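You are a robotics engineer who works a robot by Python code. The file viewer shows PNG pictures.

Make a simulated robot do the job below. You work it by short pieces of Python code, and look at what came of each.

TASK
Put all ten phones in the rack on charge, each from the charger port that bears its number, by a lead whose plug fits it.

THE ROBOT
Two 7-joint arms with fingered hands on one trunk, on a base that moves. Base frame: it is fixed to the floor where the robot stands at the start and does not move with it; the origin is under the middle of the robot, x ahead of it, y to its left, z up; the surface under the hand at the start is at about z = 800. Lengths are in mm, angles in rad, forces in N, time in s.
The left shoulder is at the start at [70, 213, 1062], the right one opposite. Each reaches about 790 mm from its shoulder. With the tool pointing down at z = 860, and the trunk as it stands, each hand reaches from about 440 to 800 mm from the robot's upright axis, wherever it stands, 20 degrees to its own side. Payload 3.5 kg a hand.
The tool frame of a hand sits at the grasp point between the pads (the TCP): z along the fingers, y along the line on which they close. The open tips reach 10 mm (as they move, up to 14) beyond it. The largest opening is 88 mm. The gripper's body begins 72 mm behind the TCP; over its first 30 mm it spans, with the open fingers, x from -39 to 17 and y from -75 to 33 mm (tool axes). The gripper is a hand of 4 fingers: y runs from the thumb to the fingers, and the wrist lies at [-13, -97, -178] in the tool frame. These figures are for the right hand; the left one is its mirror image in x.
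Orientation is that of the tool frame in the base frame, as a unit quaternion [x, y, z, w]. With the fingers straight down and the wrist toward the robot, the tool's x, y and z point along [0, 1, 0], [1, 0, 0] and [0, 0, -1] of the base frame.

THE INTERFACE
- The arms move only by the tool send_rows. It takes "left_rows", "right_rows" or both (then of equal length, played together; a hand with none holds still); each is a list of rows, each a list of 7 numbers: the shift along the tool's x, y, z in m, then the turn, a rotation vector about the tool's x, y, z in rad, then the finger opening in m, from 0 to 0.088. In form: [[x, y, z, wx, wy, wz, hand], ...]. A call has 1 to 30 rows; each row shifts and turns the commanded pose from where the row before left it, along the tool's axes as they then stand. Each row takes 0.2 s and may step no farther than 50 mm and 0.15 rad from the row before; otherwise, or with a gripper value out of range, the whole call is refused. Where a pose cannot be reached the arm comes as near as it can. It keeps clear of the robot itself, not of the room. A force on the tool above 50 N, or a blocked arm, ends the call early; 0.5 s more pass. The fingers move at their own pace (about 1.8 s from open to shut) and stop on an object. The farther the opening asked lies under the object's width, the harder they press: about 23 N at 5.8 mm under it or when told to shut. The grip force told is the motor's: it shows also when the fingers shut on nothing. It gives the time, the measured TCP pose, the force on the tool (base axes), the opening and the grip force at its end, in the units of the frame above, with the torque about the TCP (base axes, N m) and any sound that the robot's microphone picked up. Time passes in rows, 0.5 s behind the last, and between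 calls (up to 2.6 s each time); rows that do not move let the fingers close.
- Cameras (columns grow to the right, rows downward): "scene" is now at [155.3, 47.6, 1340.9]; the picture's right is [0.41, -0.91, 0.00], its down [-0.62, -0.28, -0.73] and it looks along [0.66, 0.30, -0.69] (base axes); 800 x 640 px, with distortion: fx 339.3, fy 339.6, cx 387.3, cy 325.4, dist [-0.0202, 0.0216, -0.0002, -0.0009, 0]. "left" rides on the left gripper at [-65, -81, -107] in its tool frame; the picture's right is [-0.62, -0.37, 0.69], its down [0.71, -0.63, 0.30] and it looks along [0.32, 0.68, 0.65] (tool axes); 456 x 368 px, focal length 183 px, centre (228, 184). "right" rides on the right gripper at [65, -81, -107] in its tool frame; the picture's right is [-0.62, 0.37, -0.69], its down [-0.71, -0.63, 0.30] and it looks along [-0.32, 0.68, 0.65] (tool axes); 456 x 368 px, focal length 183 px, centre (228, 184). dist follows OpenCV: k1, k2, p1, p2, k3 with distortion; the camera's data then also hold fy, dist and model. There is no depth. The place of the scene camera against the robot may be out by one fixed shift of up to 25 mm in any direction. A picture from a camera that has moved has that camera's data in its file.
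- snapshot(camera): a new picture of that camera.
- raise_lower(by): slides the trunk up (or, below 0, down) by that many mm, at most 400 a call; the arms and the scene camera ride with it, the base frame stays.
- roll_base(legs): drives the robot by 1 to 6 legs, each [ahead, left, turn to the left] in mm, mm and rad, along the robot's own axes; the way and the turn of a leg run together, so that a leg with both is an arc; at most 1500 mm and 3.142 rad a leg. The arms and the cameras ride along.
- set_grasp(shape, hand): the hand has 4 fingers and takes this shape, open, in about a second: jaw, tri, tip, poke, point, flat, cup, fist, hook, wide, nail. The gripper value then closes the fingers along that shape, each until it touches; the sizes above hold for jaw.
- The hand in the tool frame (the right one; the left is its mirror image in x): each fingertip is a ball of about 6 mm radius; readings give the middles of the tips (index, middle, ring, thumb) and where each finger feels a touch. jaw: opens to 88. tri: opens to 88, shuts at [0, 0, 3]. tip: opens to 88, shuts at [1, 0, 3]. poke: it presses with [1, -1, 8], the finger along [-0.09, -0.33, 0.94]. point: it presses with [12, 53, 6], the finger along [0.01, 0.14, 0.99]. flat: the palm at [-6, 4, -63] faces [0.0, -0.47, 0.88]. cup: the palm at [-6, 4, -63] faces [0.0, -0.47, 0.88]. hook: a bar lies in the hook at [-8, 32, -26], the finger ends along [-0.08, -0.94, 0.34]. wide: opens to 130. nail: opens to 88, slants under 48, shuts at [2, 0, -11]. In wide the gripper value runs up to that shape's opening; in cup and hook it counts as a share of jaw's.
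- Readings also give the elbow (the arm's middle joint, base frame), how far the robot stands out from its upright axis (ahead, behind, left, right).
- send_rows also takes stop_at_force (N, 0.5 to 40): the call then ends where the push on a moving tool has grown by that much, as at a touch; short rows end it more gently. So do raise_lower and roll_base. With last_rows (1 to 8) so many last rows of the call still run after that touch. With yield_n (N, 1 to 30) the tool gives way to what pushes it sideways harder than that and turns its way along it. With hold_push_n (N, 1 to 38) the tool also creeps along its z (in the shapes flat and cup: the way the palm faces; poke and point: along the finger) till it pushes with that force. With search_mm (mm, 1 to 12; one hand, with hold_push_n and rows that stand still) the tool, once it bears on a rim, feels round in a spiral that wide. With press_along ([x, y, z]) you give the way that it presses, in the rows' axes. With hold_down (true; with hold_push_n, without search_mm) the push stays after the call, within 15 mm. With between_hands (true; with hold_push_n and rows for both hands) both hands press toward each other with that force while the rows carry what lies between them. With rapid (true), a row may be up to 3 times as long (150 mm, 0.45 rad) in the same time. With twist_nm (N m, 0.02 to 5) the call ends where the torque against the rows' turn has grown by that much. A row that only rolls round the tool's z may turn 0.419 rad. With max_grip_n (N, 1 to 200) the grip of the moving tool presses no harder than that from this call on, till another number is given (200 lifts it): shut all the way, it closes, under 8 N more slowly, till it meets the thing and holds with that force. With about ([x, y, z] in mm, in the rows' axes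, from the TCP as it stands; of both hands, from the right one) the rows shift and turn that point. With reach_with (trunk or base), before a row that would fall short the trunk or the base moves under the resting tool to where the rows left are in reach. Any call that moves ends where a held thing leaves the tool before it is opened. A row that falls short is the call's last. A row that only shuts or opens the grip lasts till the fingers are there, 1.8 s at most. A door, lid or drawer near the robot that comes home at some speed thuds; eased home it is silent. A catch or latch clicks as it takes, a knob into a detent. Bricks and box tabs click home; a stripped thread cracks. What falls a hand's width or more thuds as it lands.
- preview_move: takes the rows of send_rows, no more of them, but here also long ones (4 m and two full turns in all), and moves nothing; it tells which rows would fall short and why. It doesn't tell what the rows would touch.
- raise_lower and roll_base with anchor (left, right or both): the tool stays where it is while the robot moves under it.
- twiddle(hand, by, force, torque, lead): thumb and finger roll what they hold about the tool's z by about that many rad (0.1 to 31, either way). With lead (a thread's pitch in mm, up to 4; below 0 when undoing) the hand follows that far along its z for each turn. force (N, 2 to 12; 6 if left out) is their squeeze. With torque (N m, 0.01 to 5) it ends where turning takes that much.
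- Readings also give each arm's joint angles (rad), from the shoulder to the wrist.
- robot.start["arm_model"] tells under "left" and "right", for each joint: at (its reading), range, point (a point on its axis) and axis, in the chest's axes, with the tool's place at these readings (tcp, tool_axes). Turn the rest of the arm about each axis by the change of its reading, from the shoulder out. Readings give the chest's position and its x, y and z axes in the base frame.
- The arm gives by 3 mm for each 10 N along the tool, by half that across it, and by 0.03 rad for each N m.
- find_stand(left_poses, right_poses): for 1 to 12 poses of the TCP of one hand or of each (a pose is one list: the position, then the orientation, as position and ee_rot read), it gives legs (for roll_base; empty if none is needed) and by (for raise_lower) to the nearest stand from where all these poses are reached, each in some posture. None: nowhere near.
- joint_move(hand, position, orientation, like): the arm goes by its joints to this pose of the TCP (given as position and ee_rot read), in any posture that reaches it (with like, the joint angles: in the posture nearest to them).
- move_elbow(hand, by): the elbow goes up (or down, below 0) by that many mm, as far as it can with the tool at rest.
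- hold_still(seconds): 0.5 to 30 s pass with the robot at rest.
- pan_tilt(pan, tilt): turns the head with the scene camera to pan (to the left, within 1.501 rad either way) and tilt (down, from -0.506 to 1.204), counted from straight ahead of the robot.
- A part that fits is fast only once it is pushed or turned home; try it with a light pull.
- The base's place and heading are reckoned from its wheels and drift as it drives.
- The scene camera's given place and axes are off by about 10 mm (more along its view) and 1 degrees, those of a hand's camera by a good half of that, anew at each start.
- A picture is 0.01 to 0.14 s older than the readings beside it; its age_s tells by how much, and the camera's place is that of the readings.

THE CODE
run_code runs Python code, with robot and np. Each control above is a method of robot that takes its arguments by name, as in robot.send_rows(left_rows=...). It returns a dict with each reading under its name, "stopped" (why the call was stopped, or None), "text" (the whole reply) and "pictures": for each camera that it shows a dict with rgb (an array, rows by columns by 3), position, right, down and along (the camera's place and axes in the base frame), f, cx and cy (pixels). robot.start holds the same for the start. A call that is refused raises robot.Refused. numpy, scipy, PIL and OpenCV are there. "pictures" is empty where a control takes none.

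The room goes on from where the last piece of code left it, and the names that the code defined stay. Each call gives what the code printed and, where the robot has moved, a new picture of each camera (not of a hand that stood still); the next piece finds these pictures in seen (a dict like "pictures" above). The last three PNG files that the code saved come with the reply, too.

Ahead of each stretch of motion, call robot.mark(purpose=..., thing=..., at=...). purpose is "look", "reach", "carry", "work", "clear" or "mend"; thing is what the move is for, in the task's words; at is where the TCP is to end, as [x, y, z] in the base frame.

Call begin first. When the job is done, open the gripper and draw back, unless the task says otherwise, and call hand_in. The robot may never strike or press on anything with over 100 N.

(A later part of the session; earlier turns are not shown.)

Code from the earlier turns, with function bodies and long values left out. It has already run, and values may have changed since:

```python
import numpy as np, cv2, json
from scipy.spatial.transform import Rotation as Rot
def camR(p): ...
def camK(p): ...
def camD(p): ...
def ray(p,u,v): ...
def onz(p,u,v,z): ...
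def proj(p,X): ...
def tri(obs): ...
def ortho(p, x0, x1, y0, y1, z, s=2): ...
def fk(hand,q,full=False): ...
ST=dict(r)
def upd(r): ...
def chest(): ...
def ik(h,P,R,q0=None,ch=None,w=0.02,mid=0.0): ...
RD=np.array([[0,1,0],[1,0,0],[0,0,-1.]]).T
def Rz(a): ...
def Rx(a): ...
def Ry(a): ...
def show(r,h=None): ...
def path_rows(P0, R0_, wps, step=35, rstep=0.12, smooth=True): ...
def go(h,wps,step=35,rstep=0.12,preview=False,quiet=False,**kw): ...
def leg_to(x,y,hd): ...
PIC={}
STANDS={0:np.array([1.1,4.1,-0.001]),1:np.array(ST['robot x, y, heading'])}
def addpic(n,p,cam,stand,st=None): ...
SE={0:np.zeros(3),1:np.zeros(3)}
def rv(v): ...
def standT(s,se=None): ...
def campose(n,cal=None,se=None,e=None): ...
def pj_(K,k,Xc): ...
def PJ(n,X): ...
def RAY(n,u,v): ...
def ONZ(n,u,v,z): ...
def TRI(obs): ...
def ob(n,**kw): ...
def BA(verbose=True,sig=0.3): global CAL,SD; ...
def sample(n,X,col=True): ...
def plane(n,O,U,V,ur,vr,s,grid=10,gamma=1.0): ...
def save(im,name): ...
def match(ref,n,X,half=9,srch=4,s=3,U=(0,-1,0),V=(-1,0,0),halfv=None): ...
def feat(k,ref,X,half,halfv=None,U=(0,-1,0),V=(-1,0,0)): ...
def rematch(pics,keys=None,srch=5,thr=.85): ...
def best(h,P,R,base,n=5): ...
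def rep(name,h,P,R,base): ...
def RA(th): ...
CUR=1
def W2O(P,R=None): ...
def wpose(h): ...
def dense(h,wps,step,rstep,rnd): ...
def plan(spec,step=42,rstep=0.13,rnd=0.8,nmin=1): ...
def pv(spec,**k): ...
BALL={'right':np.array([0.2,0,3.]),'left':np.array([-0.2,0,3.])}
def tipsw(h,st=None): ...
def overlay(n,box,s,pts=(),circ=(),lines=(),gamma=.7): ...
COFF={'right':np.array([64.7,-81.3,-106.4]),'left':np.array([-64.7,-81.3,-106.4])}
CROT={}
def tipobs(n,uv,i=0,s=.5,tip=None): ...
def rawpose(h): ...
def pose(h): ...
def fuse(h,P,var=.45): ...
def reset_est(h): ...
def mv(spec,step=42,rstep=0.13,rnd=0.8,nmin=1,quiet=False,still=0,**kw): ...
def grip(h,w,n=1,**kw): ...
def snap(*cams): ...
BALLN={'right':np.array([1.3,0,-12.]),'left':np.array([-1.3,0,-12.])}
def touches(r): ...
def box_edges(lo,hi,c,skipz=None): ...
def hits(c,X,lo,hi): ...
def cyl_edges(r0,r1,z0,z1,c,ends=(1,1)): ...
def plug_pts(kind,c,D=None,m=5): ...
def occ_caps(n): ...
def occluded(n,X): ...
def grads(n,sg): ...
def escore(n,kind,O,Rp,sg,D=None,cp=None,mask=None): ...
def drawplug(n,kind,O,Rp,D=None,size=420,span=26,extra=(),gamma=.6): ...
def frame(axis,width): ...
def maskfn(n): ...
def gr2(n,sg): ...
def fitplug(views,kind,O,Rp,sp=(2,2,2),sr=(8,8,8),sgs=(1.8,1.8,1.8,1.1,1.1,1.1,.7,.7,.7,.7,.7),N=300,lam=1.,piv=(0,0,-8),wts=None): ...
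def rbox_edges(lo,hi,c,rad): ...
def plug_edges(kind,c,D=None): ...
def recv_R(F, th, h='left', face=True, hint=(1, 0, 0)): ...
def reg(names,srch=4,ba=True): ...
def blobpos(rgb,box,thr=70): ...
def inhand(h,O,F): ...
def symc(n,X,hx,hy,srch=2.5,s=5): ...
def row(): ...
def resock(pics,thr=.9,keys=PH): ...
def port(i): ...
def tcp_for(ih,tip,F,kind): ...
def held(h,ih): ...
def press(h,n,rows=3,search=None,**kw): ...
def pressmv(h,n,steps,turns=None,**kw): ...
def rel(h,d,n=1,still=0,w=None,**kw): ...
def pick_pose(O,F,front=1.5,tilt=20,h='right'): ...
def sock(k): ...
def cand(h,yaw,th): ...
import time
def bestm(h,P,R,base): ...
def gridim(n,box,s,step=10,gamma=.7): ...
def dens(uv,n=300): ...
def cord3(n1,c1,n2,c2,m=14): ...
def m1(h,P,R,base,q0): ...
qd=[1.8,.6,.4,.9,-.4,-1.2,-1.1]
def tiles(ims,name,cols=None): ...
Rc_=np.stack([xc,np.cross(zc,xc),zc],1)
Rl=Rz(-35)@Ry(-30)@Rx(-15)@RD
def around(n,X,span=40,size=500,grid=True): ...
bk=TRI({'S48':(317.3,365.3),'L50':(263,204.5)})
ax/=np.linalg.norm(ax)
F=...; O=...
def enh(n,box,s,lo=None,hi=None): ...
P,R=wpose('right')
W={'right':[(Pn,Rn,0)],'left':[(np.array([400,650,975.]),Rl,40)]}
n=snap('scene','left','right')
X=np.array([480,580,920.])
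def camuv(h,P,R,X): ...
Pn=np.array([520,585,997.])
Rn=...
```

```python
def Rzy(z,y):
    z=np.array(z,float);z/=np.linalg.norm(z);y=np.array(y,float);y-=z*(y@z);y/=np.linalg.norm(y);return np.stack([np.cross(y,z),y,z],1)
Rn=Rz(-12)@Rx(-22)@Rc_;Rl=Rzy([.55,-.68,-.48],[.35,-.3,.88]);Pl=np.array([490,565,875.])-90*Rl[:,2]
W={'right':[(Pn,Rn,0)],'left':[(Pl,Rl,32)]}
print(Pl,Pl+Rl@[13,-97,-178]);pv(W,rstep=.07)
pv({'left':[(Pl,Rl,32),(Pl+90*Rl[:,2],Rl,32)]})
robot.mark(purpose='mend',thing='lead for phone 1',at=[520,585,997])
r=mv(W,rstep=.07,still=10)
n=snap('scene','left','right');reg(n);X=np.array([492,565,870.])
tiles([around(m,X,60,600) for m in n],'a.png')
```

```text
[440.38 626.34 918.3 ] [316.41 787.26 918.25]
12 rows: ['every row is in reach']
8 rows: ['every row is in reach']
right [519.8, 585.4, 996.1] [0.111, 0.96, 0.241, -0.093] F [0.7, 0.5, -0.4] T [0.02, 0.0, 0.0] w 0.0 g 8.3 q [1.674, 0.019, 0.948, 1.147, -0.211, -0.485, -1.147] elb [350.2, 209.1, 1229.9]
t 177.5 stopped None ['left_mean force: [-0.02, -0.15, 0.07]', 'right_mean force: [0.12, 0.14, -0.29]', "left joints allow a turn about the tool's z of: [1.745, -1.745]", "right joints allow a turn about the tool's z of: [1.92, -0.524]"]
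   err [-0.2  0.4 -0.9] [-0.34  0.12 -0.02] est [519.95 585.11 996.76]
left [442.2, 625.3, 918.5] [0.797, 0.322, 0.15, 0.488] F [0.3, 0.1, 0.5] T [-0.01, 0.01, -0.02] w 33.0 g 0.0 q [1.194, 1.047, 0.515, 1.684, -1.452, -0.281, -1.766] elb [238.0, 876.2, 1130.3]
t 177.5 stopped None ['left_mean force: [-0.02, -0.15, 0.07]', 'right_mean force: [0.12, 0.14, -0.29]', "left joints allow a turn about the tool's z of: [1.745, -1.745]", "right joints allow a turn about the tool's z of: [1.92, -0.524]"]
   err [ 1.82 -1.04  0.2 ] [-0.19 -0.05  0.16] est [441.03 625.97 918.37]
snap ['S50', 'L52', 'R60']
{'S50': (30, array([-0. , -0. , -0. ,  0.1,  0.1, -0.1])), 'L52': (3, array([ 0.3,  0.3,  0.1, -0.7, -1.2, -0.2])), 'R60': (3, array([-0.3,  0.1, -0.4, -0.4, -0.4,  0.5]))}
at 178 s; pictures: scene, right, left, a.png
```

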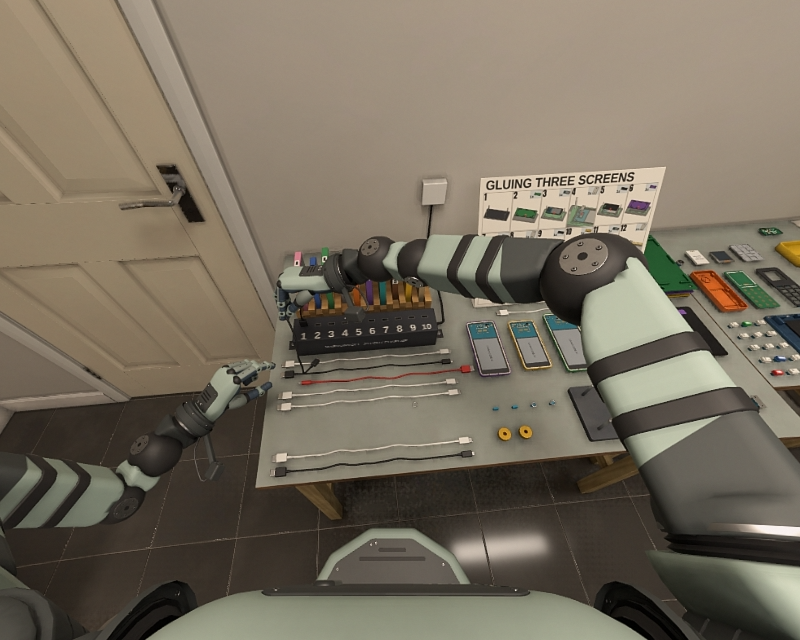

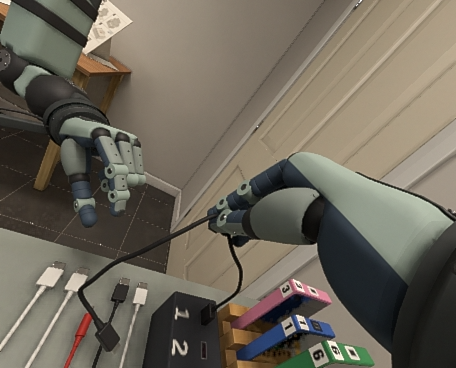

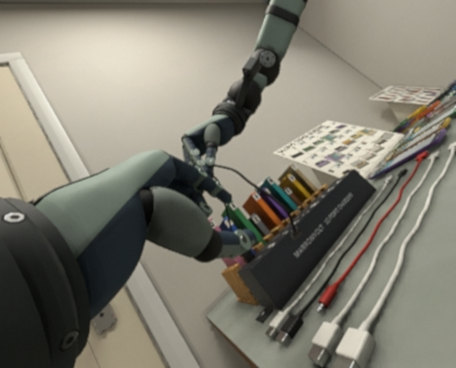

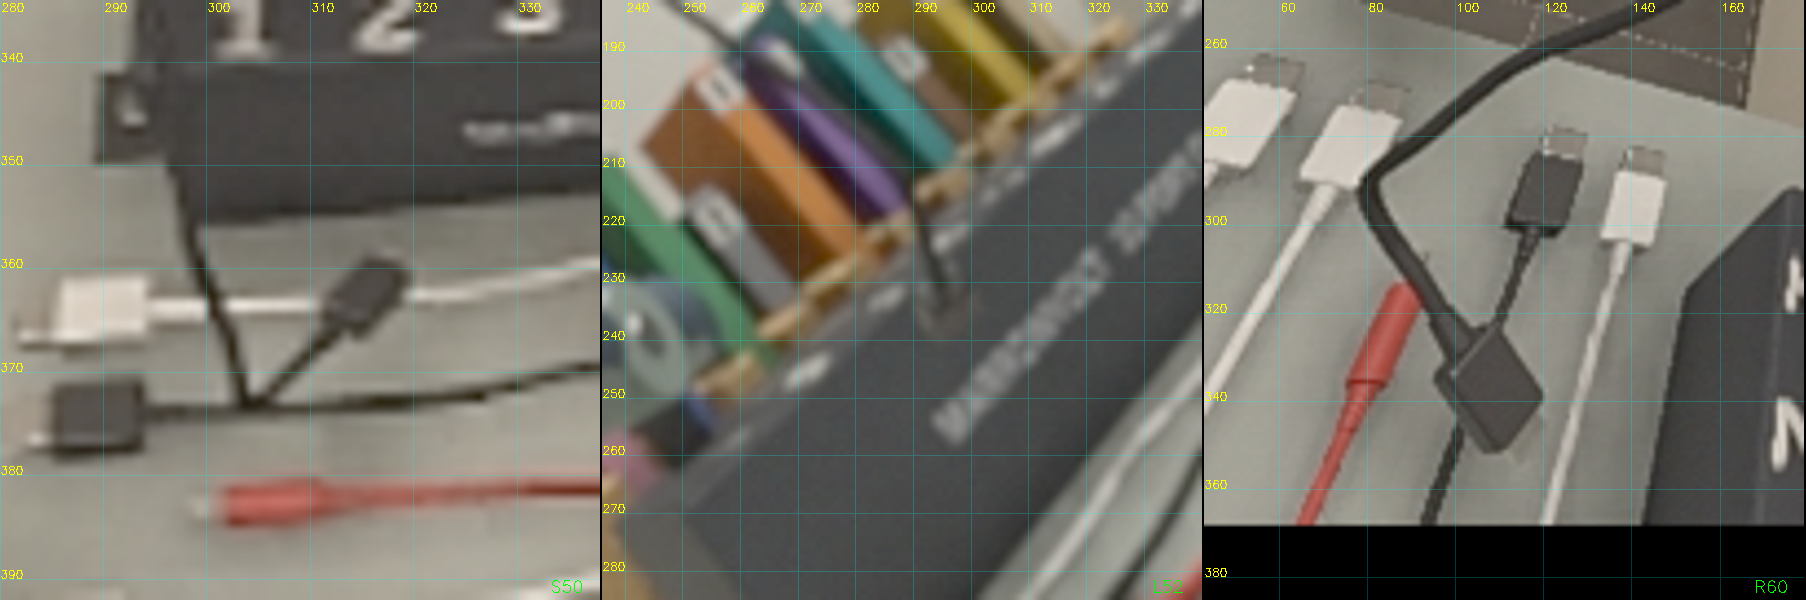

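```python
bk=TRI({'S50':(312.8,365),'R60':(103,328.5)});fr=TRI({'S50':(318,360.5),'R60':(113,345)});print(bk,fr,np.linalg.norm(fr-bk))
ax=(fr-bk)/np.linalg.norm(fr-bk)
out=[]
for wv in ([.5,.8,0],[.5,.8,.4],[.5,.8,-.4]):
    O,F=fitplug(['S50','R60','L52'],'M',bk+ax*19,frame(ax,wv),sp=(2,2,2),sr=(12,12,15),piv=(0,0,-10));print(O,F.T);out.append((O,F))
O,F=out[0];tiles([drawplug(m,'M',O,F,size=380) for m in('S50','R60','L52')],'a.png')
```

```text
[489.84 558.41 865.33] [502.95 549.8  860.46] 16.424747483599127
fit M score 102.3 shift [ 0.18 -0.63 -1.31] turn [ 3.98  6.36 -4.26]
[504.23 550.45 858.8 ] [[ 0.43  0.9  -0.04]
 [ 0.34 -0.13  0.93]
 [ 0.83 -0.42 -0.36]]
fit M score 99.9 shift [-0.18 -0.48 -1.23] turn [  4.71   4.57 -14.67]
[504.23 550.14 859.02] [[ 0.5   0.85  0.15]
 [ 0.24 -0.3   0.92]
 [ 0.83 -0.43 -0.35]]
fit M score 101.3 shift [ 0.32 -0.5  -1.34] turn [ 2.45  6.61 15.87]
[504.17 550.33 858.89] [[ 0.43  0.9  -0.07]
 [ 0.36 -0.09  0.93]
 [ 0.83 -0.43 -0.36]]
at 178 s; pictures: a.png
```

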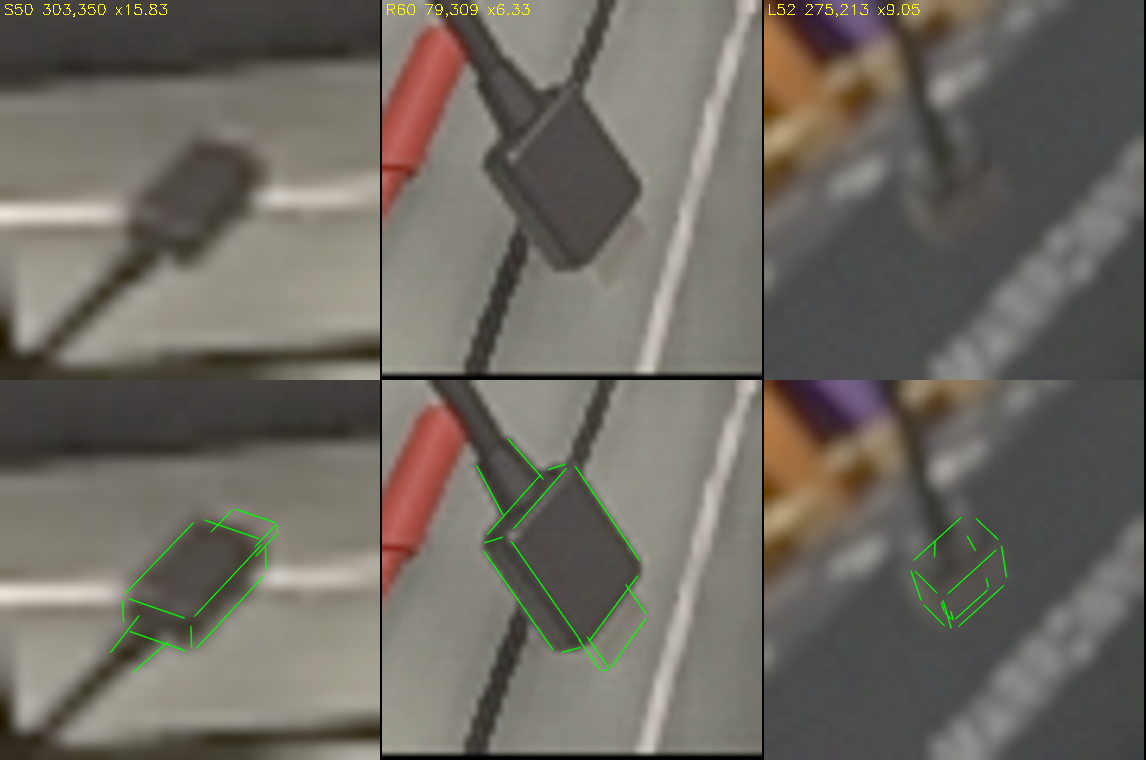

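```python
P,R=wpose('right');robot.mark(purpose='mend',thing='lead for phone 1',at=[503,585,1028])
r=rel('right',[-17,0,31],n=5,still=8,max_grip_n=3,stop_at_force=4)
n=snap('scene','left','right');reg(n);X=np.array([480,560,905.])
tiles([around(m,X,60,600) for m in n],'a.png')
```

```text
right [512.7, 584.7, 1011.2] [0.111, 0.96, 0.241, -0.094] F [0.5, -1.0, -1.9] T [0.03, -0.03, 0.0] w 0.0 g 2.8 q [1.719, 0.038, 0.953, 1.216, -0.204, -0.452, -1.127] elb [345.0, 205.0, 1240.4]
t 179.1 stopped stopped in row 4 (right hand): the force on the tool changed by as much as was asked; the commanded pose now lies on the row's line, as far along as the tool got ["right joints allow a turn about the tool's z of: [1.92, -0.698]", "stopped in row 4 (right hand): the force on the tool changed by as much as was asked; the commanded pose now lies on the row's line, as far along as the tool got"]
   moved [-7.21 -0.29 14.25]
snap ['S51', 'L53', 'R61']
{'S51': (28, array([ 0. , -0. , -0.1, -0. ,  0.1, -0.1])), 'L53': (2, array([-0.1,  0.3, -0.1, -0.5, -0.7,  0. ])), 'R61': (3, array([-0.3, -0.3,  0.3,  0.4,  0.1,  0.6]))}
at 179 s; pictures: scene, right, a.png
```

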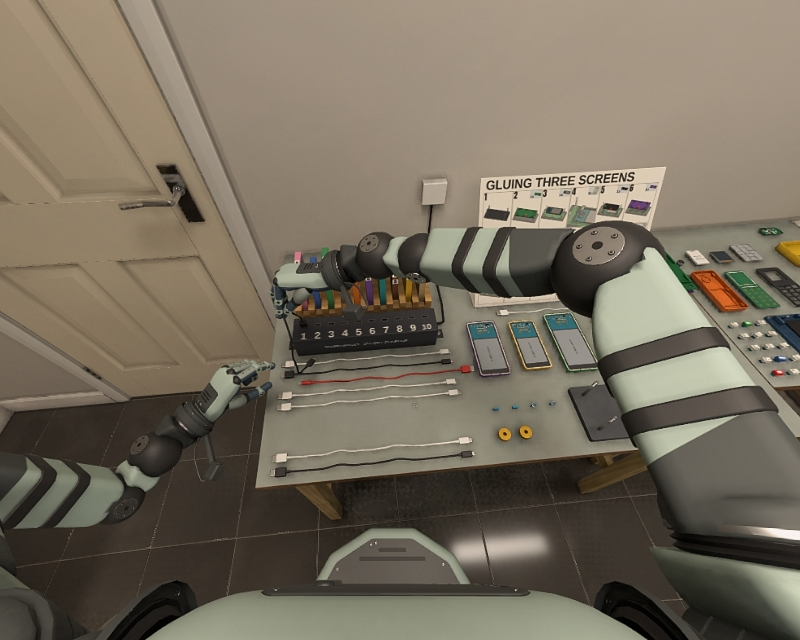

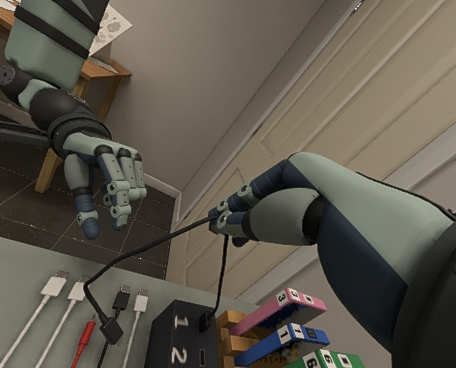

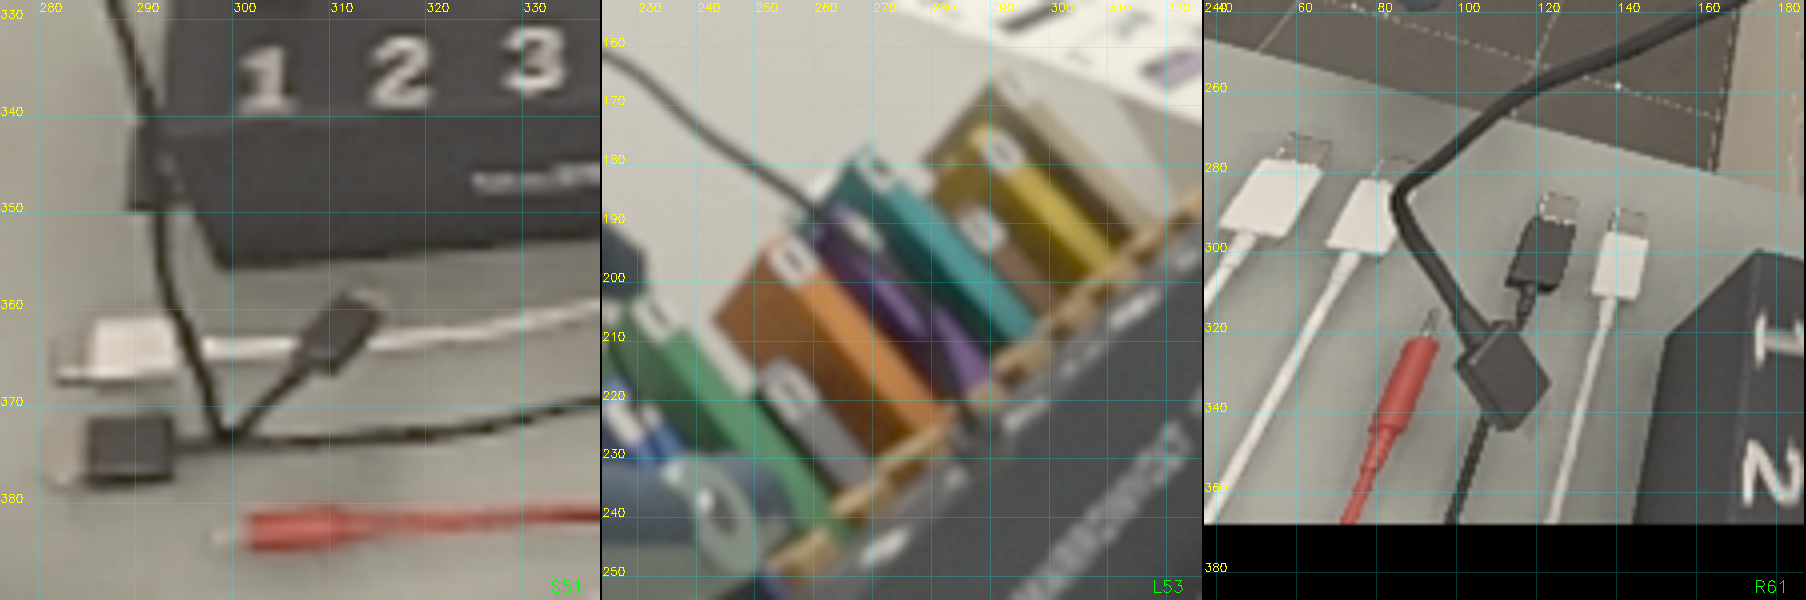

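```python
O,F=fitplug(['S51','R61'],'M',O+[-7,5,14],F,sp=(3,3,3),sr=(6,6,6),piv=(0,0,-10))
O,F=fitplug(['S51','R61','L53'],'M',O,F,sp=(1.5,1.5,1.5),sr=(6,6,8),piv=(0,0,-10));print(O,F.T)
tiles([drawplug(m,'M',O,F,size=300) for m in('S51','R61','L53')],'a.png')
print(BALL,BALLN)
Rk=recv_R(F,24,'left',True,(0,0,1));Rk=Rk@Rx(-5) if (Rk@Rx(-5))[2,2]<Rk[2,2] else Rk@Rx(5)
Pk=O-14*F[:,2]-Rk@BALL['left'] if isinstance(BALL,dict) else None
print(Rk.T,Pk,'wrist',Pk+Rk@[13,-97,-178],'cam',Pk+Rk@[-65,-81,-107])
W=[(Pk-Rk@[-14,0,30],Rk,26),(Pk-Rk@[-4,0,8],Rk,24),(Pk,Rk,24)]
pv({'left':W})
```

```text
fit M score 90.9 shift [ 1.29 -0.33  0.83] turn [-0.14 -0.8   0.36]
fit M score 106.6 shift [ 0.29 -0.43  0.21] turn [-0.01  0.08  0.6 ]
[498.48 556.42 871.68] [[ 0.45  0.89 -0.03]
 [ 0.34 -0.14  0.93]
 [ 0.83 -0.43 -0.36]]
{'right': array([0.2, 0. , 3. ]), 'left': array([-0.2,  0. ,  3. ])} {'right': array([  1.3,   0. , -12. ]), 'left': array([ -1.3,   0. , -12. ])}
[[ 0.75  0.64 -0.17]
 [ 0.38 -0.2   0.9 ]
 [ 0.54 -0.74 -0.4 ]] [485.43 564.78 877.91] wrist [361.62 724.74 859.34] cam [347.81 618.96 858.94]
3 rows: ['every row is in reach']
at 179 s; pictures: scene, a.png
```

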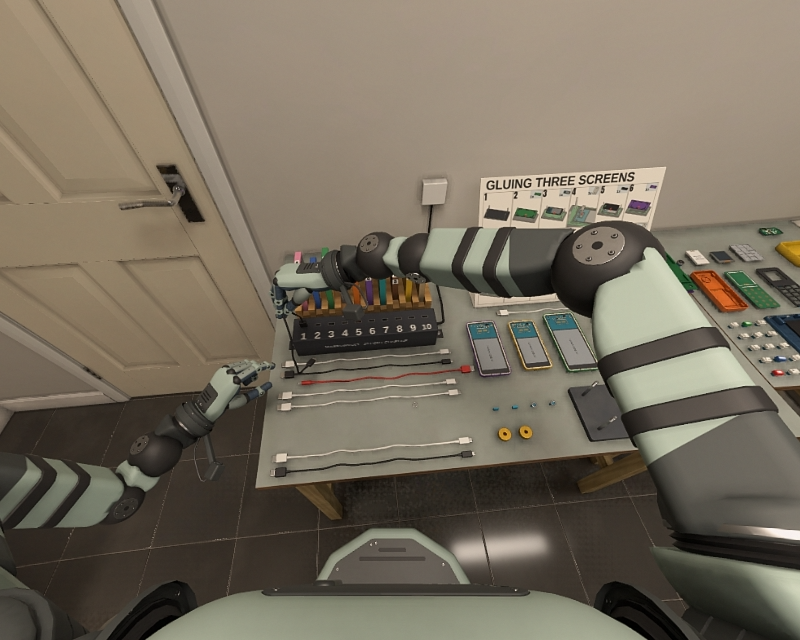

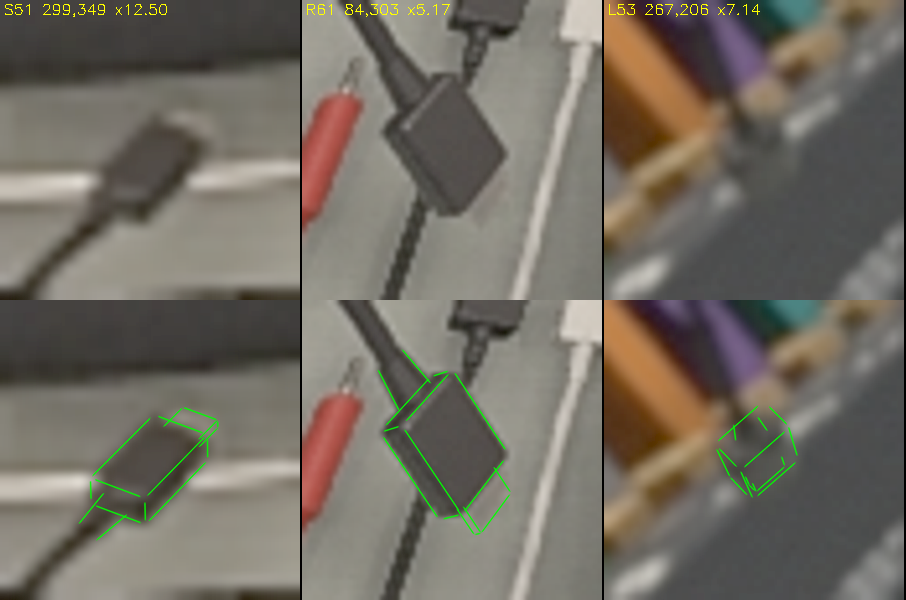

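```python
C=cord3('R61',[(103,322),(94,306),(86,293),(86,285),(96,276),(108,265),(120,258),(140,250),(170,236),(195,224)],'S51',[(308,364.5),(304,369),(300,373),(298.5,372),(296,365),(293.3,357),(292,348),(291,339),(288,330),(285,320)],m=16)
print(C[:,:4].round(1))
def catchpose(O,F,th,roll,pitch,h='left',hint=(0,0,1),d=14):
    R=rv(np.radians(roll)*F[:,2])@recv_R(F,th,h,True,hint)@Rx(pitch);return O-d*F[:,2]-R@BALL[h],R
for th,roll in[(24,0),(28,-15),(28,15),(32,-15)]:
    Pk,Rk=catchpose(O,F,th,roll,0);print(th,roll,'z',Rk[:,2],'wrist',(Pk+Rk@[13,-97,-178]).round(),'cam',(Pk+Rk@[-65,-81,-107]).round());print(((C[2:13:2,:3]-Pk)@Rk).round().tolist())
```

```text
[[ 479.9  562.7  884.9    2.3]
 [ 470.3  560.1  902.6    0.1]
 [ 464.3  572.   888.4    0.1]
 [ 456.4  574.5  895.8    0. ]
 [ 452.9  575.7  908.7    0.1]
 [ 455.8  576.5  919.1    0.1]
 [ 457.5  575.7  932.1    0.1]
 [ 460.2  576.4  941.6    0. ]
 [ 464.5  577.2  949.2    0. ]
 [ 468.9  576.7  957.7    0.1]
 [ 473.   575.6  966.9    0.1]
 [ 476.7  574.7  975.7    0. ]
 [ 480.5  575.   983.4    0.1]
 [ 484.5  576.2  990.2    0. ]
 [ 488.8  577.8  996.6    0. ]
 [ 493.3  579.2 1003.2    0.1]]
24 0 z [ 0.57 -0.76 -0.32] wrist [361. 721. 842.] cam [348. 615. 848.]
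[[-13.0, 2.0, -21.0], [-23.0, 16.0, -37.0], [-23.0, 40.0, -42.0], [-20.0, 58.0, -44.0], [-18.0, 77.0, -44.0], [-15.0, 95.0, -44.0]]
28 -15 z [ 0.57 -0.8  -0.19] wrist [351. 706. 820.] cam [344. 604. 852.]
[[-15.0, 1.0, -20.0], [-29.0, 15.0, -33.0], [-35.0, 38.0, -35.0], [-37.0, 56.0, -36.0], [-39.0, 76.0, -33.0], [-41.0, 94.0, -31.0]]
28 15 z [ 0.49 -0.77 -0.42] wrist [390. 744. 865.] cam [362. 642. 848.]
[[-14.0, 2.0, -20.0], [-21.0, 17.0, -37.0], [-17.0, 39.0, -45.0], [-10.0, 56.0, -50.0], [-3.0, 74.0, -52.0], [3.0, 91.0, -55.0]]
32 -15 z [ 0.52 -0.84 -0.16] wrist [360. 712. 814.] cam [347. 612. 850.]
[[-17.0, 1.0, -19.0], [-31.0, 15.0, -31.0], [-38.0, 38.0, -32.0], [-39.0, 56.0, -33.0], [-41.0, 76.0, -30.0], [-43.0, 94.0, -28.0]]
at 179 s; pictures: none, as the robot has not moved
```

```python
Pk,Rk=catchpose(O,F,24,0,0);Rk=Rk@Rx(-4) if (Rk@Rx(-4))[2,2]<Rk[2,2] else Rk@Rx(4);Pk=O-14*F[:,2]-Rk@BALL['left']
robot.mark(purpose='reach',thing='phone plug for phone 1',at=[float(x) for x in Pk])
r=mv({'left':[(Pk+Rk@[14,0,-32],Rk,26),(Pk+Rk@[4,0,-9],Rk,22,14),(Pk,Rk,20,6)]},step=25)
n=snap('scene','left','right');reg(n)
O,F=fitplug(n,'M',O,F,sp=(1.5,1.5,1.5),sr=(4,4,4),piv=(0,0,-10));ih=inhand('left',O,F);print('pinch pt in tool',ih[0]-14*ih[1][:,2],ST['left_fingertips'])
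tiles([drawplug(m,'M',O,F,size=350) for m in n],'a.png')
```

```text
left [486.1, 565.2, 877.1] [0.76, 0.336, 0.122, 0.542] F [0.1, 0.6, 0.4] T [0.0, -0.02, 0.02] w 17.8 g 0.1 q [0.794, 0.829, 1.054, 1.353, -1.349, -0.312, -1.625] elb [239.8, 827.9, 1049.4]
t 180.8 stopped None ["left joints allow a turn about the tool's z of: [2.094, -1.92]"]
   err [ 0.69  0.41 -0.76] [-0.24  0.22  0.3 ] est [485.68 564.95 877.57]
snap ['S52', 'L54', 'R62']
{'S52': (27, array([ 0. , -0.1, -0.2,  0. , -0. ,  0.2])), 'L54': (1, array([ 0.7, -0.5, -0.4,  0.7,  1.5, -0.4])), 'R62': (3, array([-0.2, -0.4,  0.7,  0.5,  0.7,  1. ]))}
fit M score 73.5 shift [ 0.83  0.01 -1.29] turn [0.8  1.13 0.42]
in hand left [ 5.78  1.   14.24] axis [0.42 0.05 0.9 ] width [ 0.91 -0.02 -0.42]
pinch pt in tool [-0.17  0.32  1.59] [[0.1, 15.9, 3.8], [7.1, -3.2, -40.1], [21.1, -6.2, -46.4], [-0.3, -16.7, 3.1]]
at 181 s; pictures: scene, left, a.png
```

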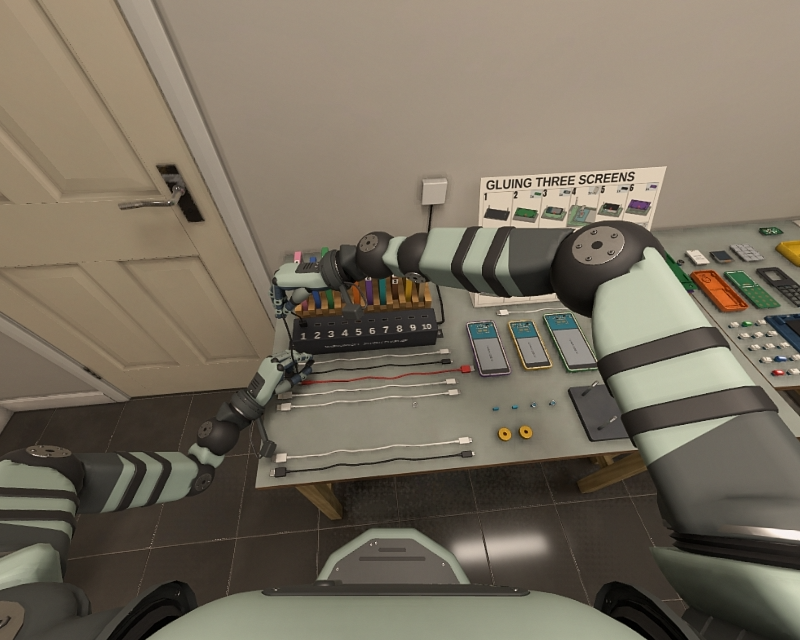

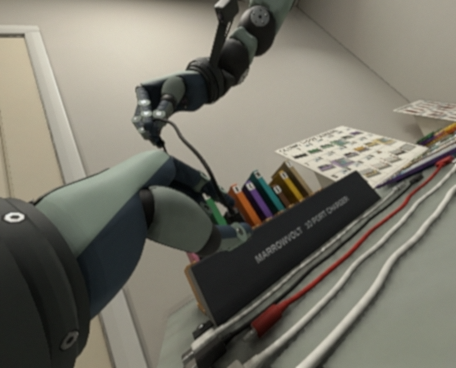

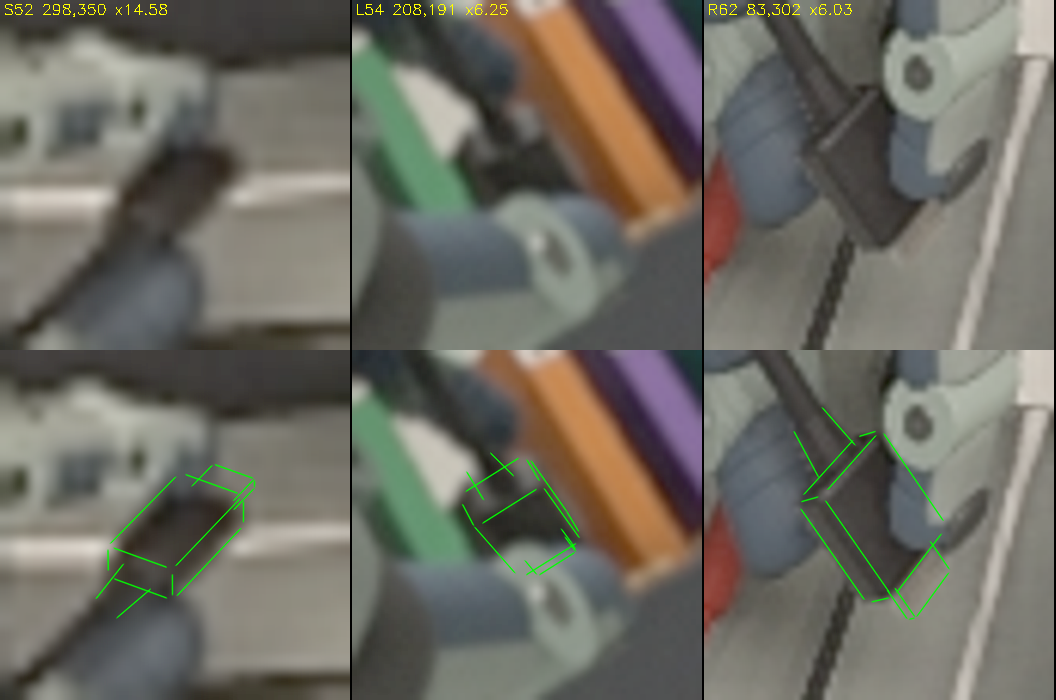

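```python
r=rel('left',-1.2*F[:,2],w=12)
r=grip('left',0,1,max_grip_n=20)
n=snap('scene','left','right');reg(n)
O,F=fitplug(n,'M',O,F,sp=(1.5,1.5,1.5),sr=(5,5,5),piv=(0,0,-13));ih=inhand('left',O,F);print('pinch pt in tool',ih[0]-14*ih[1][:,2],ST['left_fingertips'])
tiles([drawplug(m,'M',O,F,size=350) for m in n],'a.png')
```

```text
left [485.1, 564.3, 877.8] [0.761, 0.336, 0.122, 0.542] F [0.0, -0.2, 0.3] T [0.03, 0.0, -0.01] w 12.7 g 0.0 q [0.77, 0.845, 1.103, 1.372, -1.316, -0.335, -1.646] elb [237.8, 830.7, 1049.0]
t 181.5 stopped None ["left joints allow a turn about the tool's z of: [2.094, -1.92]"]
   moved [-0.24 -0.69  0.26]
left [485.1, 564.1, 877.8] [0.761, 0.336, 0.122, 0.542] F [-0.3, 0.1, 1.0] T [-0.02, -0.02, 0.02] w 8.3 g 19.9 q [0.77, 0.845, 1.103, 1.37, -1.316, -0.335, -1.644] elb [237.8, 830.7, 1049.0]
t 182.8 stopped None ['left_mean force: [0.01, -0.22, -0.03]', 'left_touch: [[-1.0, 4.3, 2.0], -, -, [0.2, -2.5, 0.7]]', 'right_mean force: [1.73, -0.03, -2.55]', "left joints allow a turn about the tool's z of: [2.094, -1.92]"]
   tips [[-0.7, 5.8, 1.8], [6.4, -3.4, -44.2], [21.2, -5.8, -50.3], [-0.2, -7.2, 1.2]]
snap ['S53', 'L55', 'R63']
{'S53': (25, array([-0. , -0.1, -0.1,  0. ,  0.1,  0.2])), 'L55': (0, array([0., 0., 0., 0., 0., 0.])), 'R63': (3, array([-0.2, -0.4,  0.7,  0.4,  0.6,  0.9]))}
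fit M score 56.2 shift [ 0.34  1.2  -0.12] turn [-0.2   0.05  0.46]
in hand left [ 6.96  2.14 13.67] axis [0.42 0.05 0.9 ] width [ 0.91 -0.01 -0.42]
pinch pt in tool [1.02 1.37 1.01] [[-0.7, 5.8, 1.8], [6.4, -3.4, -44.2], [21.2, -5.8, -50.3], [-0.2, -7.2, 1.2]]
at 183 s; pictures: scene, left, a.png
```

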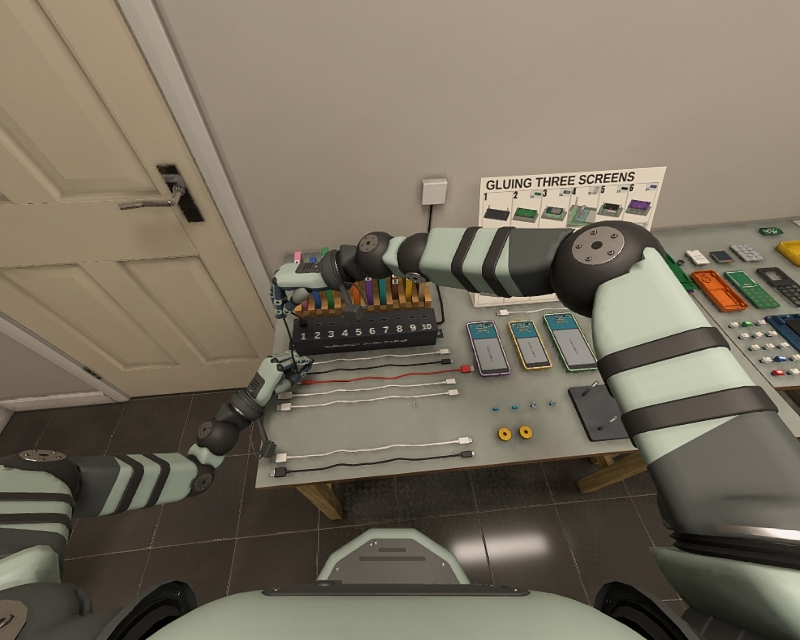

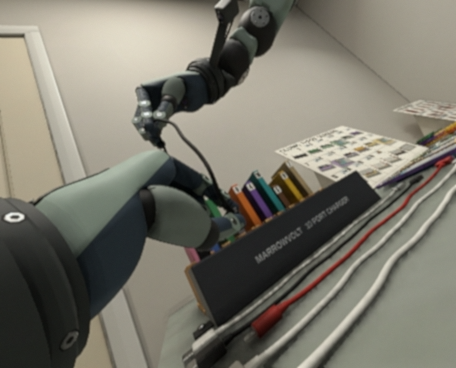

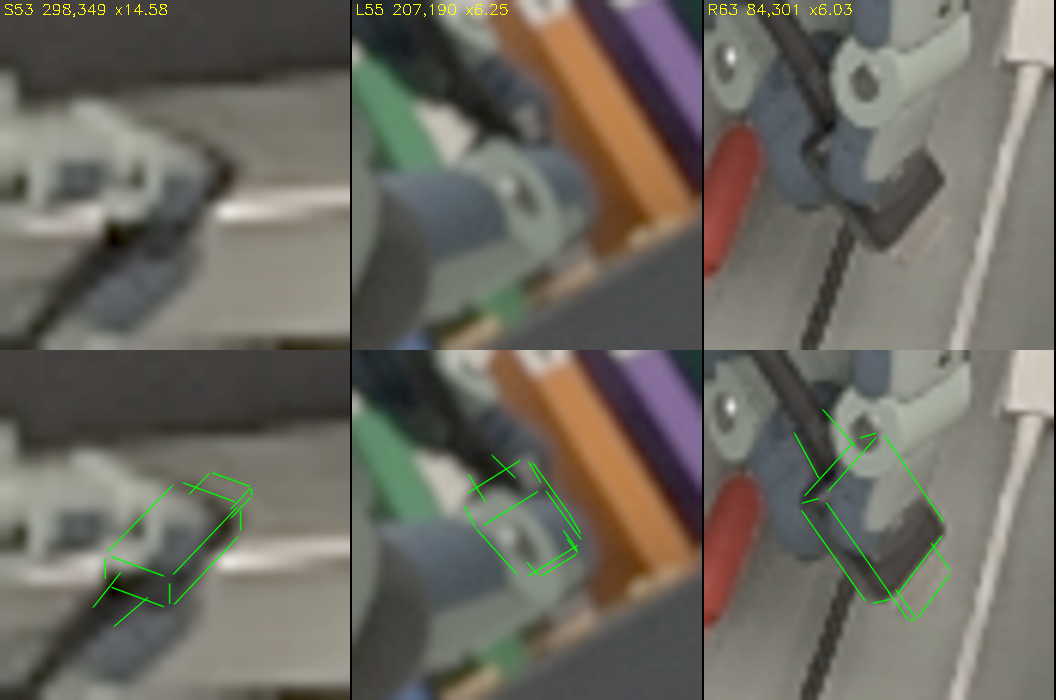

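```python
HB=np.array([[0,0,0,12],[6,33,-24,11],[-14,20,-30,16],[-9,22,-66,28],[5,-24,-40,18],[-10,-20,-95,42],[-13,-55,-125,45],[-13,-97,-178,48],[65,-81,-107,26]],float)
def hb(h,P,R):
    B=HB.copy()
    if h=='left': B[:,0]*=-1
    return P+B[:,:3]@R.T,B[:,3]
def hgap(a,b):
    (A,ra),(B,rb)=hb(*a),hb(*b);return (np.linalg.norm(A[:,None]-B[None],axis=2)-ra[:,None]-rb[None]).min()
def lookpose(h,cam,X,uv,roll):
    d=np.array(X,float)-cam;d/=np.linalg.norm(d);v=np.array([(uv[0]-228)/183,(uv[1]-184)/183,1]);v=CROT[h]@v/np.linalg.norm(v)
    up=np.array([0,0,1.]);R=frame(d,up)@Rz(roll)@frame(v,[0,1,0]).T
    return cam-R@COFF[h],R
def viewsearch(h,X,other,base,q0,az=(35,50),el=(38,45),dist=(210,240),zmin=1025,top=4):
    out=[]
    for a in az:
      for e in el:
        for D in dist:
          cam=X+D*np.array([-np.cos(np.radians(e))*np.cos(np.radians(a)),-np.cos(np.radians(e))*np.sin(np.radians(a)),np.sin(np.radians(e))])
          for uv in[(110,290),(100,200),(130,110),(170,310),(230,80)]:
            for roll in range(-90,91,20):
                P,R=lookpose(h,cam,X,uv,roll);B,rr=hb(h,P,R)
                if ((B[:,0]+rr>565)&(B[:,2]-rr<zmin)).any() or (B[:,2]-rr<860).any(): continue
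                g=hgap((h,P,R),other)
                if g<35: continue
                m=m1(h,P,R,base,q0)
                if m>.15: out.append((m,g,a,e,D,uv,roll,P,R))
    out.sort(key=lambda o:-o[0]-(240-o[4])*.004)
    for o in out[:top]: print(o[:1],round(o[1]),o[2:7],o[7].round(),'z',o[8][:,2],'y',o[8][:,1])
    return out
RB=cand('left',-90,24);base=(80,385,1213,-24)
t0=time.time();VS=viewsearch('right',sock('blue'),('left',sock('blue')+[0,0,22],RB),base,[1.6,.2,.9,1.2,0,-.5,-.5],top=10);print(len(VS),time.time()-t0)
```

```text
(0.25,) 50 (35, 38, 240, (110, 290), 30) [ 674.  465. 1055.] z [ 0.52  0.67 -0.53] y [ 0.76 -0.08  0.64]
(0.23,) 56 (35, 45, 240, (110, 290), 50) [ 677.  453. 1044.] z [ 0.53  0.63 -0.57] y [ 0.84 -0.34  0.41]
(0.22,) 58 (35, 38, 240, (100, 200), 10) [ 671.  454. 1045.] z [ 0.45  0.34 -0.83] y [0.76 0.33 0.55]
(0.21,) 42 (35, 38, 240, (110, 290), 10) [ 672.  489. 1071.] z [ 0.46  0.65 -0.6 ] y [0.63 0.23 0.74]
(0.2,) 41 (35, 45, 240, (110, 290), 30) [ 685.  473. 1062.] z [ 0.46  0.63 -0.63] y [ 0.82 -0.03  0.57]
(0.2,) 45 (50, 45, 240, (110, 290), 50) [ 704.  454. 1044.] z [ 0.35  0.74 -0.57] y [ 0.9  -0.11  0.41]
(0.18,) 40 (50, 38, 240, (110, 290), 30) [ 698.  465. 1055.] z [ 0.33  0.78 -0.53] y [0.75 0.12 0.64]
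(0.16,) 46 (35, 38, 240, (100, 200), -10) [ 674.  475. 1064.] z [ 0.52  0.25 -0.82] y [0.57 0.6  0.55]
8 5.341038703918457
at 183 s; pictures: none, as the robot has not moved
```

```python
P,R=wpose('right');Pl,Rl=wpose('left')
Rv=Rz(5)@Rx(25)@Ry(-12)@RD
robot.mark(purpose='clear',thing='lead for phone 1',at=[530,480,1040])
W1={'right':[(P+[12,-35,-12],R,0)]}
W2={'right':[(P+[12,-45,-5],R,40),(np.array([530,470,1040.]),Rv,40)]}
r=mv(W1,step=20,max_grip_n=9);r=grip('right',40);r=mv(W2)
n=snap('scene','right');tiles([around(m,np.array([530,570,930.]),110,600) for m in n],'a.png')
```

```text
right [524.4, 550.8, 1001.5] [0.11, 0.96, 0.241, -0.094] F [1.0, 0.9, -0.4] T [-0.01, 0.01, 0.02] w 0.0 g 8.6 q [1.703, 0.101, 0.92, 1.206, -0.241, -0.511, -1.155] elb [345.2, 186.6, 1235.2]
t 183.7 stopped None ['left_touch: [[-1.3, 3.9, 2.0], -, -, [-0.3, -3.4, 1.6]]', "right joints allow a turn about the tool's z of: [2.094, -0.698]"]
   err [-0.02  0.92  2.06] [-0.09 -0.12 -0.05] est [ 524.41  550.26 1000.3 ]
right [524.3, 550.9, 1001.5] [0.11, 0.96, 0.241, -0.094] F [0.7, -1.2, -0.1] T [0.0, -0.04, -0.01] w 39.5 g 0.0 q [1.703, 0.101, 0.92, 1.206, -0.241, -0.511, -1.154] elb [345.2, 186.6, 1235.2]
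t 184.9 stopped None ['left_mean force: [0.09, -0.18, -0.18]', 'left_touch: [[-0.3, 3.5, 1.8], -, -, [0.0, -3.3, 2.0]]', 'right_mean force: [-0.04, -0.11, -0.06]', "right joints allow a turn about the tool's z of: [2.094, -0.698]"]
   tips [[5.4, 26.0, 3.0], [-9.9, 26.7, 3.7], [-23.0, 25.9, 0.0], [0.0, -27.6, 2.0]]
right [530.7, 470.4, 1039.0] [0.673, 0.699, 0.225, -0.088] F [1.2, -0.8, 0.1] T [0.03, -0.01, 0.0] w 39.6 g 0.2 q [1.991, 0.222, 1.114, 1.868, 0.672, 0.555, 0.03] elb [319.7, 154.0, 1323.1]
t 188.3 stopped None ['left_touch: [[-1.2, 4.5, 2.4], -, -, [0.1, -3.6, 2.4]]', "right joints allow a turn about the tool's z of: [1.571, -3.84]"]
   err [ 0.7  0.4 -1. ] [ 0.25 -0.45 -0.24] est [ 530.31  470.18 1039.56]
snap ['S54', 'R64']
at 188 s; pictures: scene, right, a.png
```

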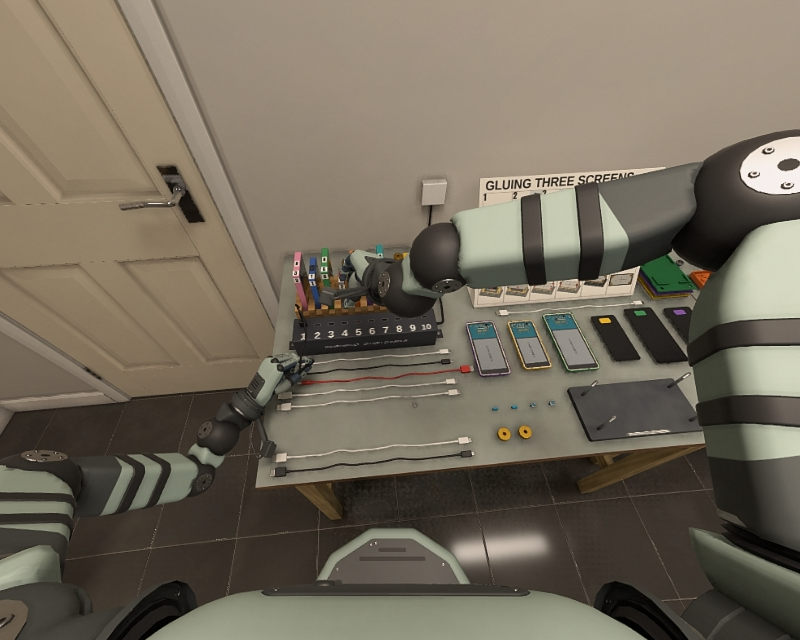

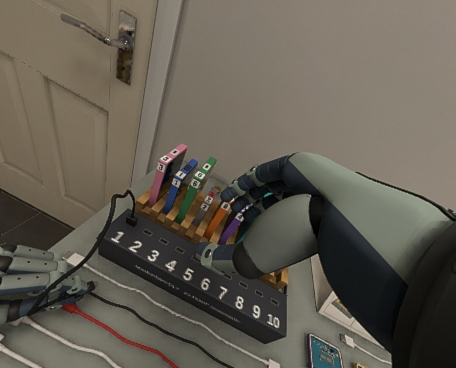

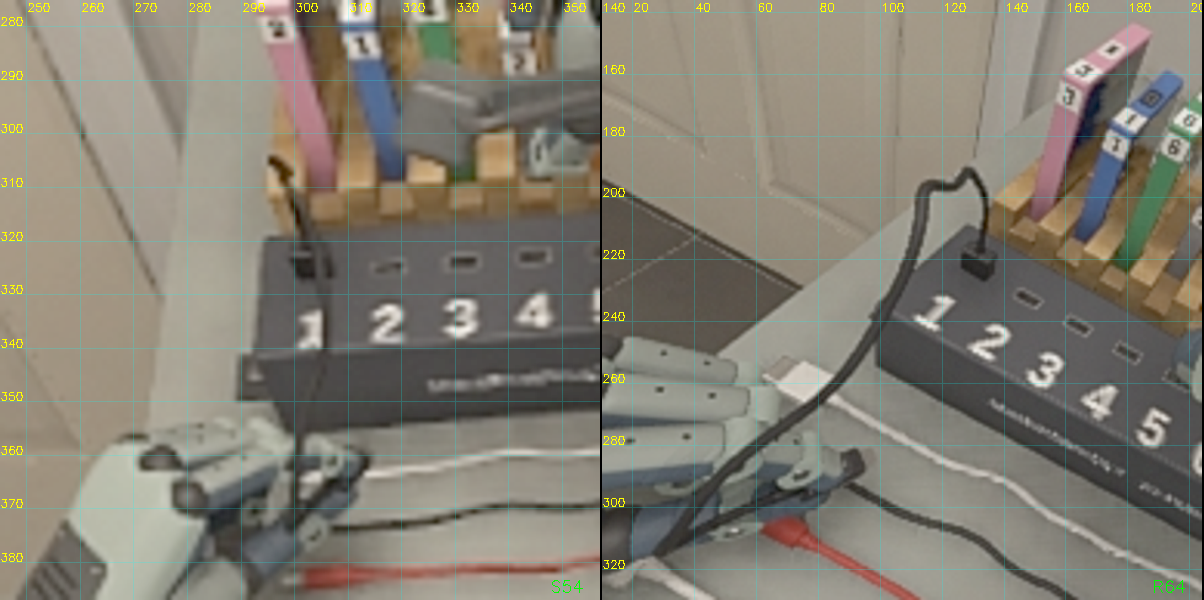

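```python
Rm=cand('left',-75,8)
Rh=Rot.from_matrix(Rl).as_matrix()@rv(.45*Rot.from_matrix(Rl.T@Rm).as_rotvec())
W={'left':[(Pl+[-5,15,35],Rl,0),(np.array([485,620,970.]),Rh,0),(np.array([555,625,1030.]),Rm,0)]}
pv(W)
print(m1('left',np.array([555,625,1030.]),Rm,base,qd),m1('right',*wpose('right'),base,ST['right_joint angles']),leg_to(80,385,np.radians(-24)))
robot.mark(purpose='carry',thing='phone plug to phone 1',at=[555,625,1030])
r=mv(W,step=35,rstep=.12);touches(r)
```

```text
12 rows: ['every row is in reach']
0.36 0.19 [89.1189720876717, -21.4683172010107, -0.3508790204786391]
left [555.5, 624.0, 1030.4] [0.987, 0.144, -0.068, 0.011] F [-0.3, -0.4, -0.1] T [0.01, 0.03, 0.02] w 7.4 g 20.1 q [2.033, 0.771, 0.916, 1.349, 0.712, -0.822, -1.855] elb [305.4, 812.8, 1301.3]
t 191.4 stopped None ['left_touch: [[-0.2, 4.2, 2.0], -, -, [-1.2, -2.4, 0.8]]', "left joints allow a turn about the tool's z of: [1.396, -2.967]"]
   err [ 0.5 -1.   0.4] [-0.09 -0.13  0.24] est [ 555.32  624.36 1030.26]
['left_touch: [[-0.2, 4.2, 2.0], -, -, [-1.2, -2.4, 0.8]]']
at 191 s; pictures: scene, left
```

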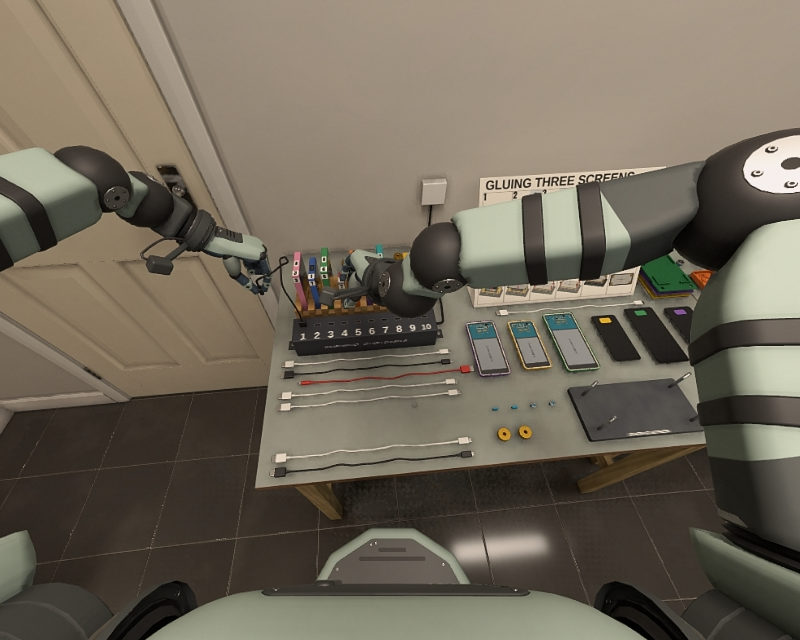

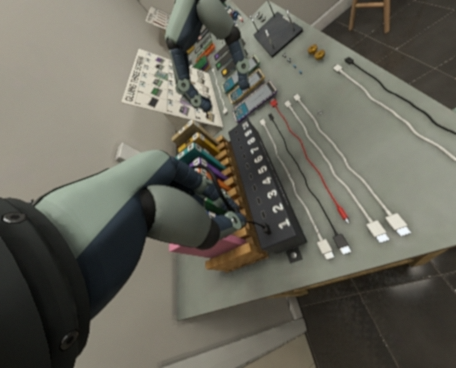

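```python
n0=snap('scene','left','right');reg(n0)
def drive(x,y,hd,anchor=None,pan=None):
    global CUR
    kw={'anchor':anchor} if anchor else {}
    r=upd(robot.roll_base(legs=[leg_to(x,y,np.radians(hd))],**kw));show(r)
    new=max(STANDS)+1;STANDS[new]=np.array(ST['robot x, y, heading'],float);SE[new]=SE[CUR].copy();CUR=new
    reset_est('left');reset_est('right');print('stand',CUR,STANDS[CUR]);return r
print(STANDS,SE)
robot.mark(purpose='carry',thing='phone plug to phone 1',at=[555,625,1030])
r=drive(80,385,-24,'both')
```

```text
snap ['S55', 'L56', 'R65']
{'S55': (27, array([ 0. , -0. ,  0.2,  0.1,  0.3, -0.1])), 'L56': (14, array([ 0.3,  0.1,  0.1, -0.5, -0.2, -0.2])), 'R65': (16, array([-0.5,  0.1, -0. , -0.1, -0.3,  0.6]))}
{0: array([ 1.1,  4.1, -0. ]), 1: array([ -0.9 , 427.1 ,  -0.07])} {0: array([-22.78,  -1.45,  -5.32]), 1: array([0., 0., 0.])}
left [555.6, 622.4, 1030.9] [0.988, 0.138, -0.067, 0.011] F [-0.5, -0.1, 0.1] T [-0.01, 0.0, 0.03] w 7.4 g 20.4 q [2.267, 1.73, 1.223, 1.843, 1.484, -0.494, -2.147] elb [343.2, 828.1, 1194.5]
right [529.3, 468.9, 1039.8] [0.676, 0.696, 0.224, -0.091] F [-0.2, 0.2, -1.5] T [0.0, 0.0, 0.01] w 39.6 g 0.0 q [1.993, -0.257, 1.29, 1.765, 0.74, 0.546, 0.126] elb [329.4, 150.7, 1321.2]
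t 196.3 stopped None ['left_touch: [[-0.4, 3.1, 2.6], -, -, [-1.5, -2.7, 1.0]]']
stand 2 [ 74.4  390.3   -0.43]
at 196 s; pictures: scene
```

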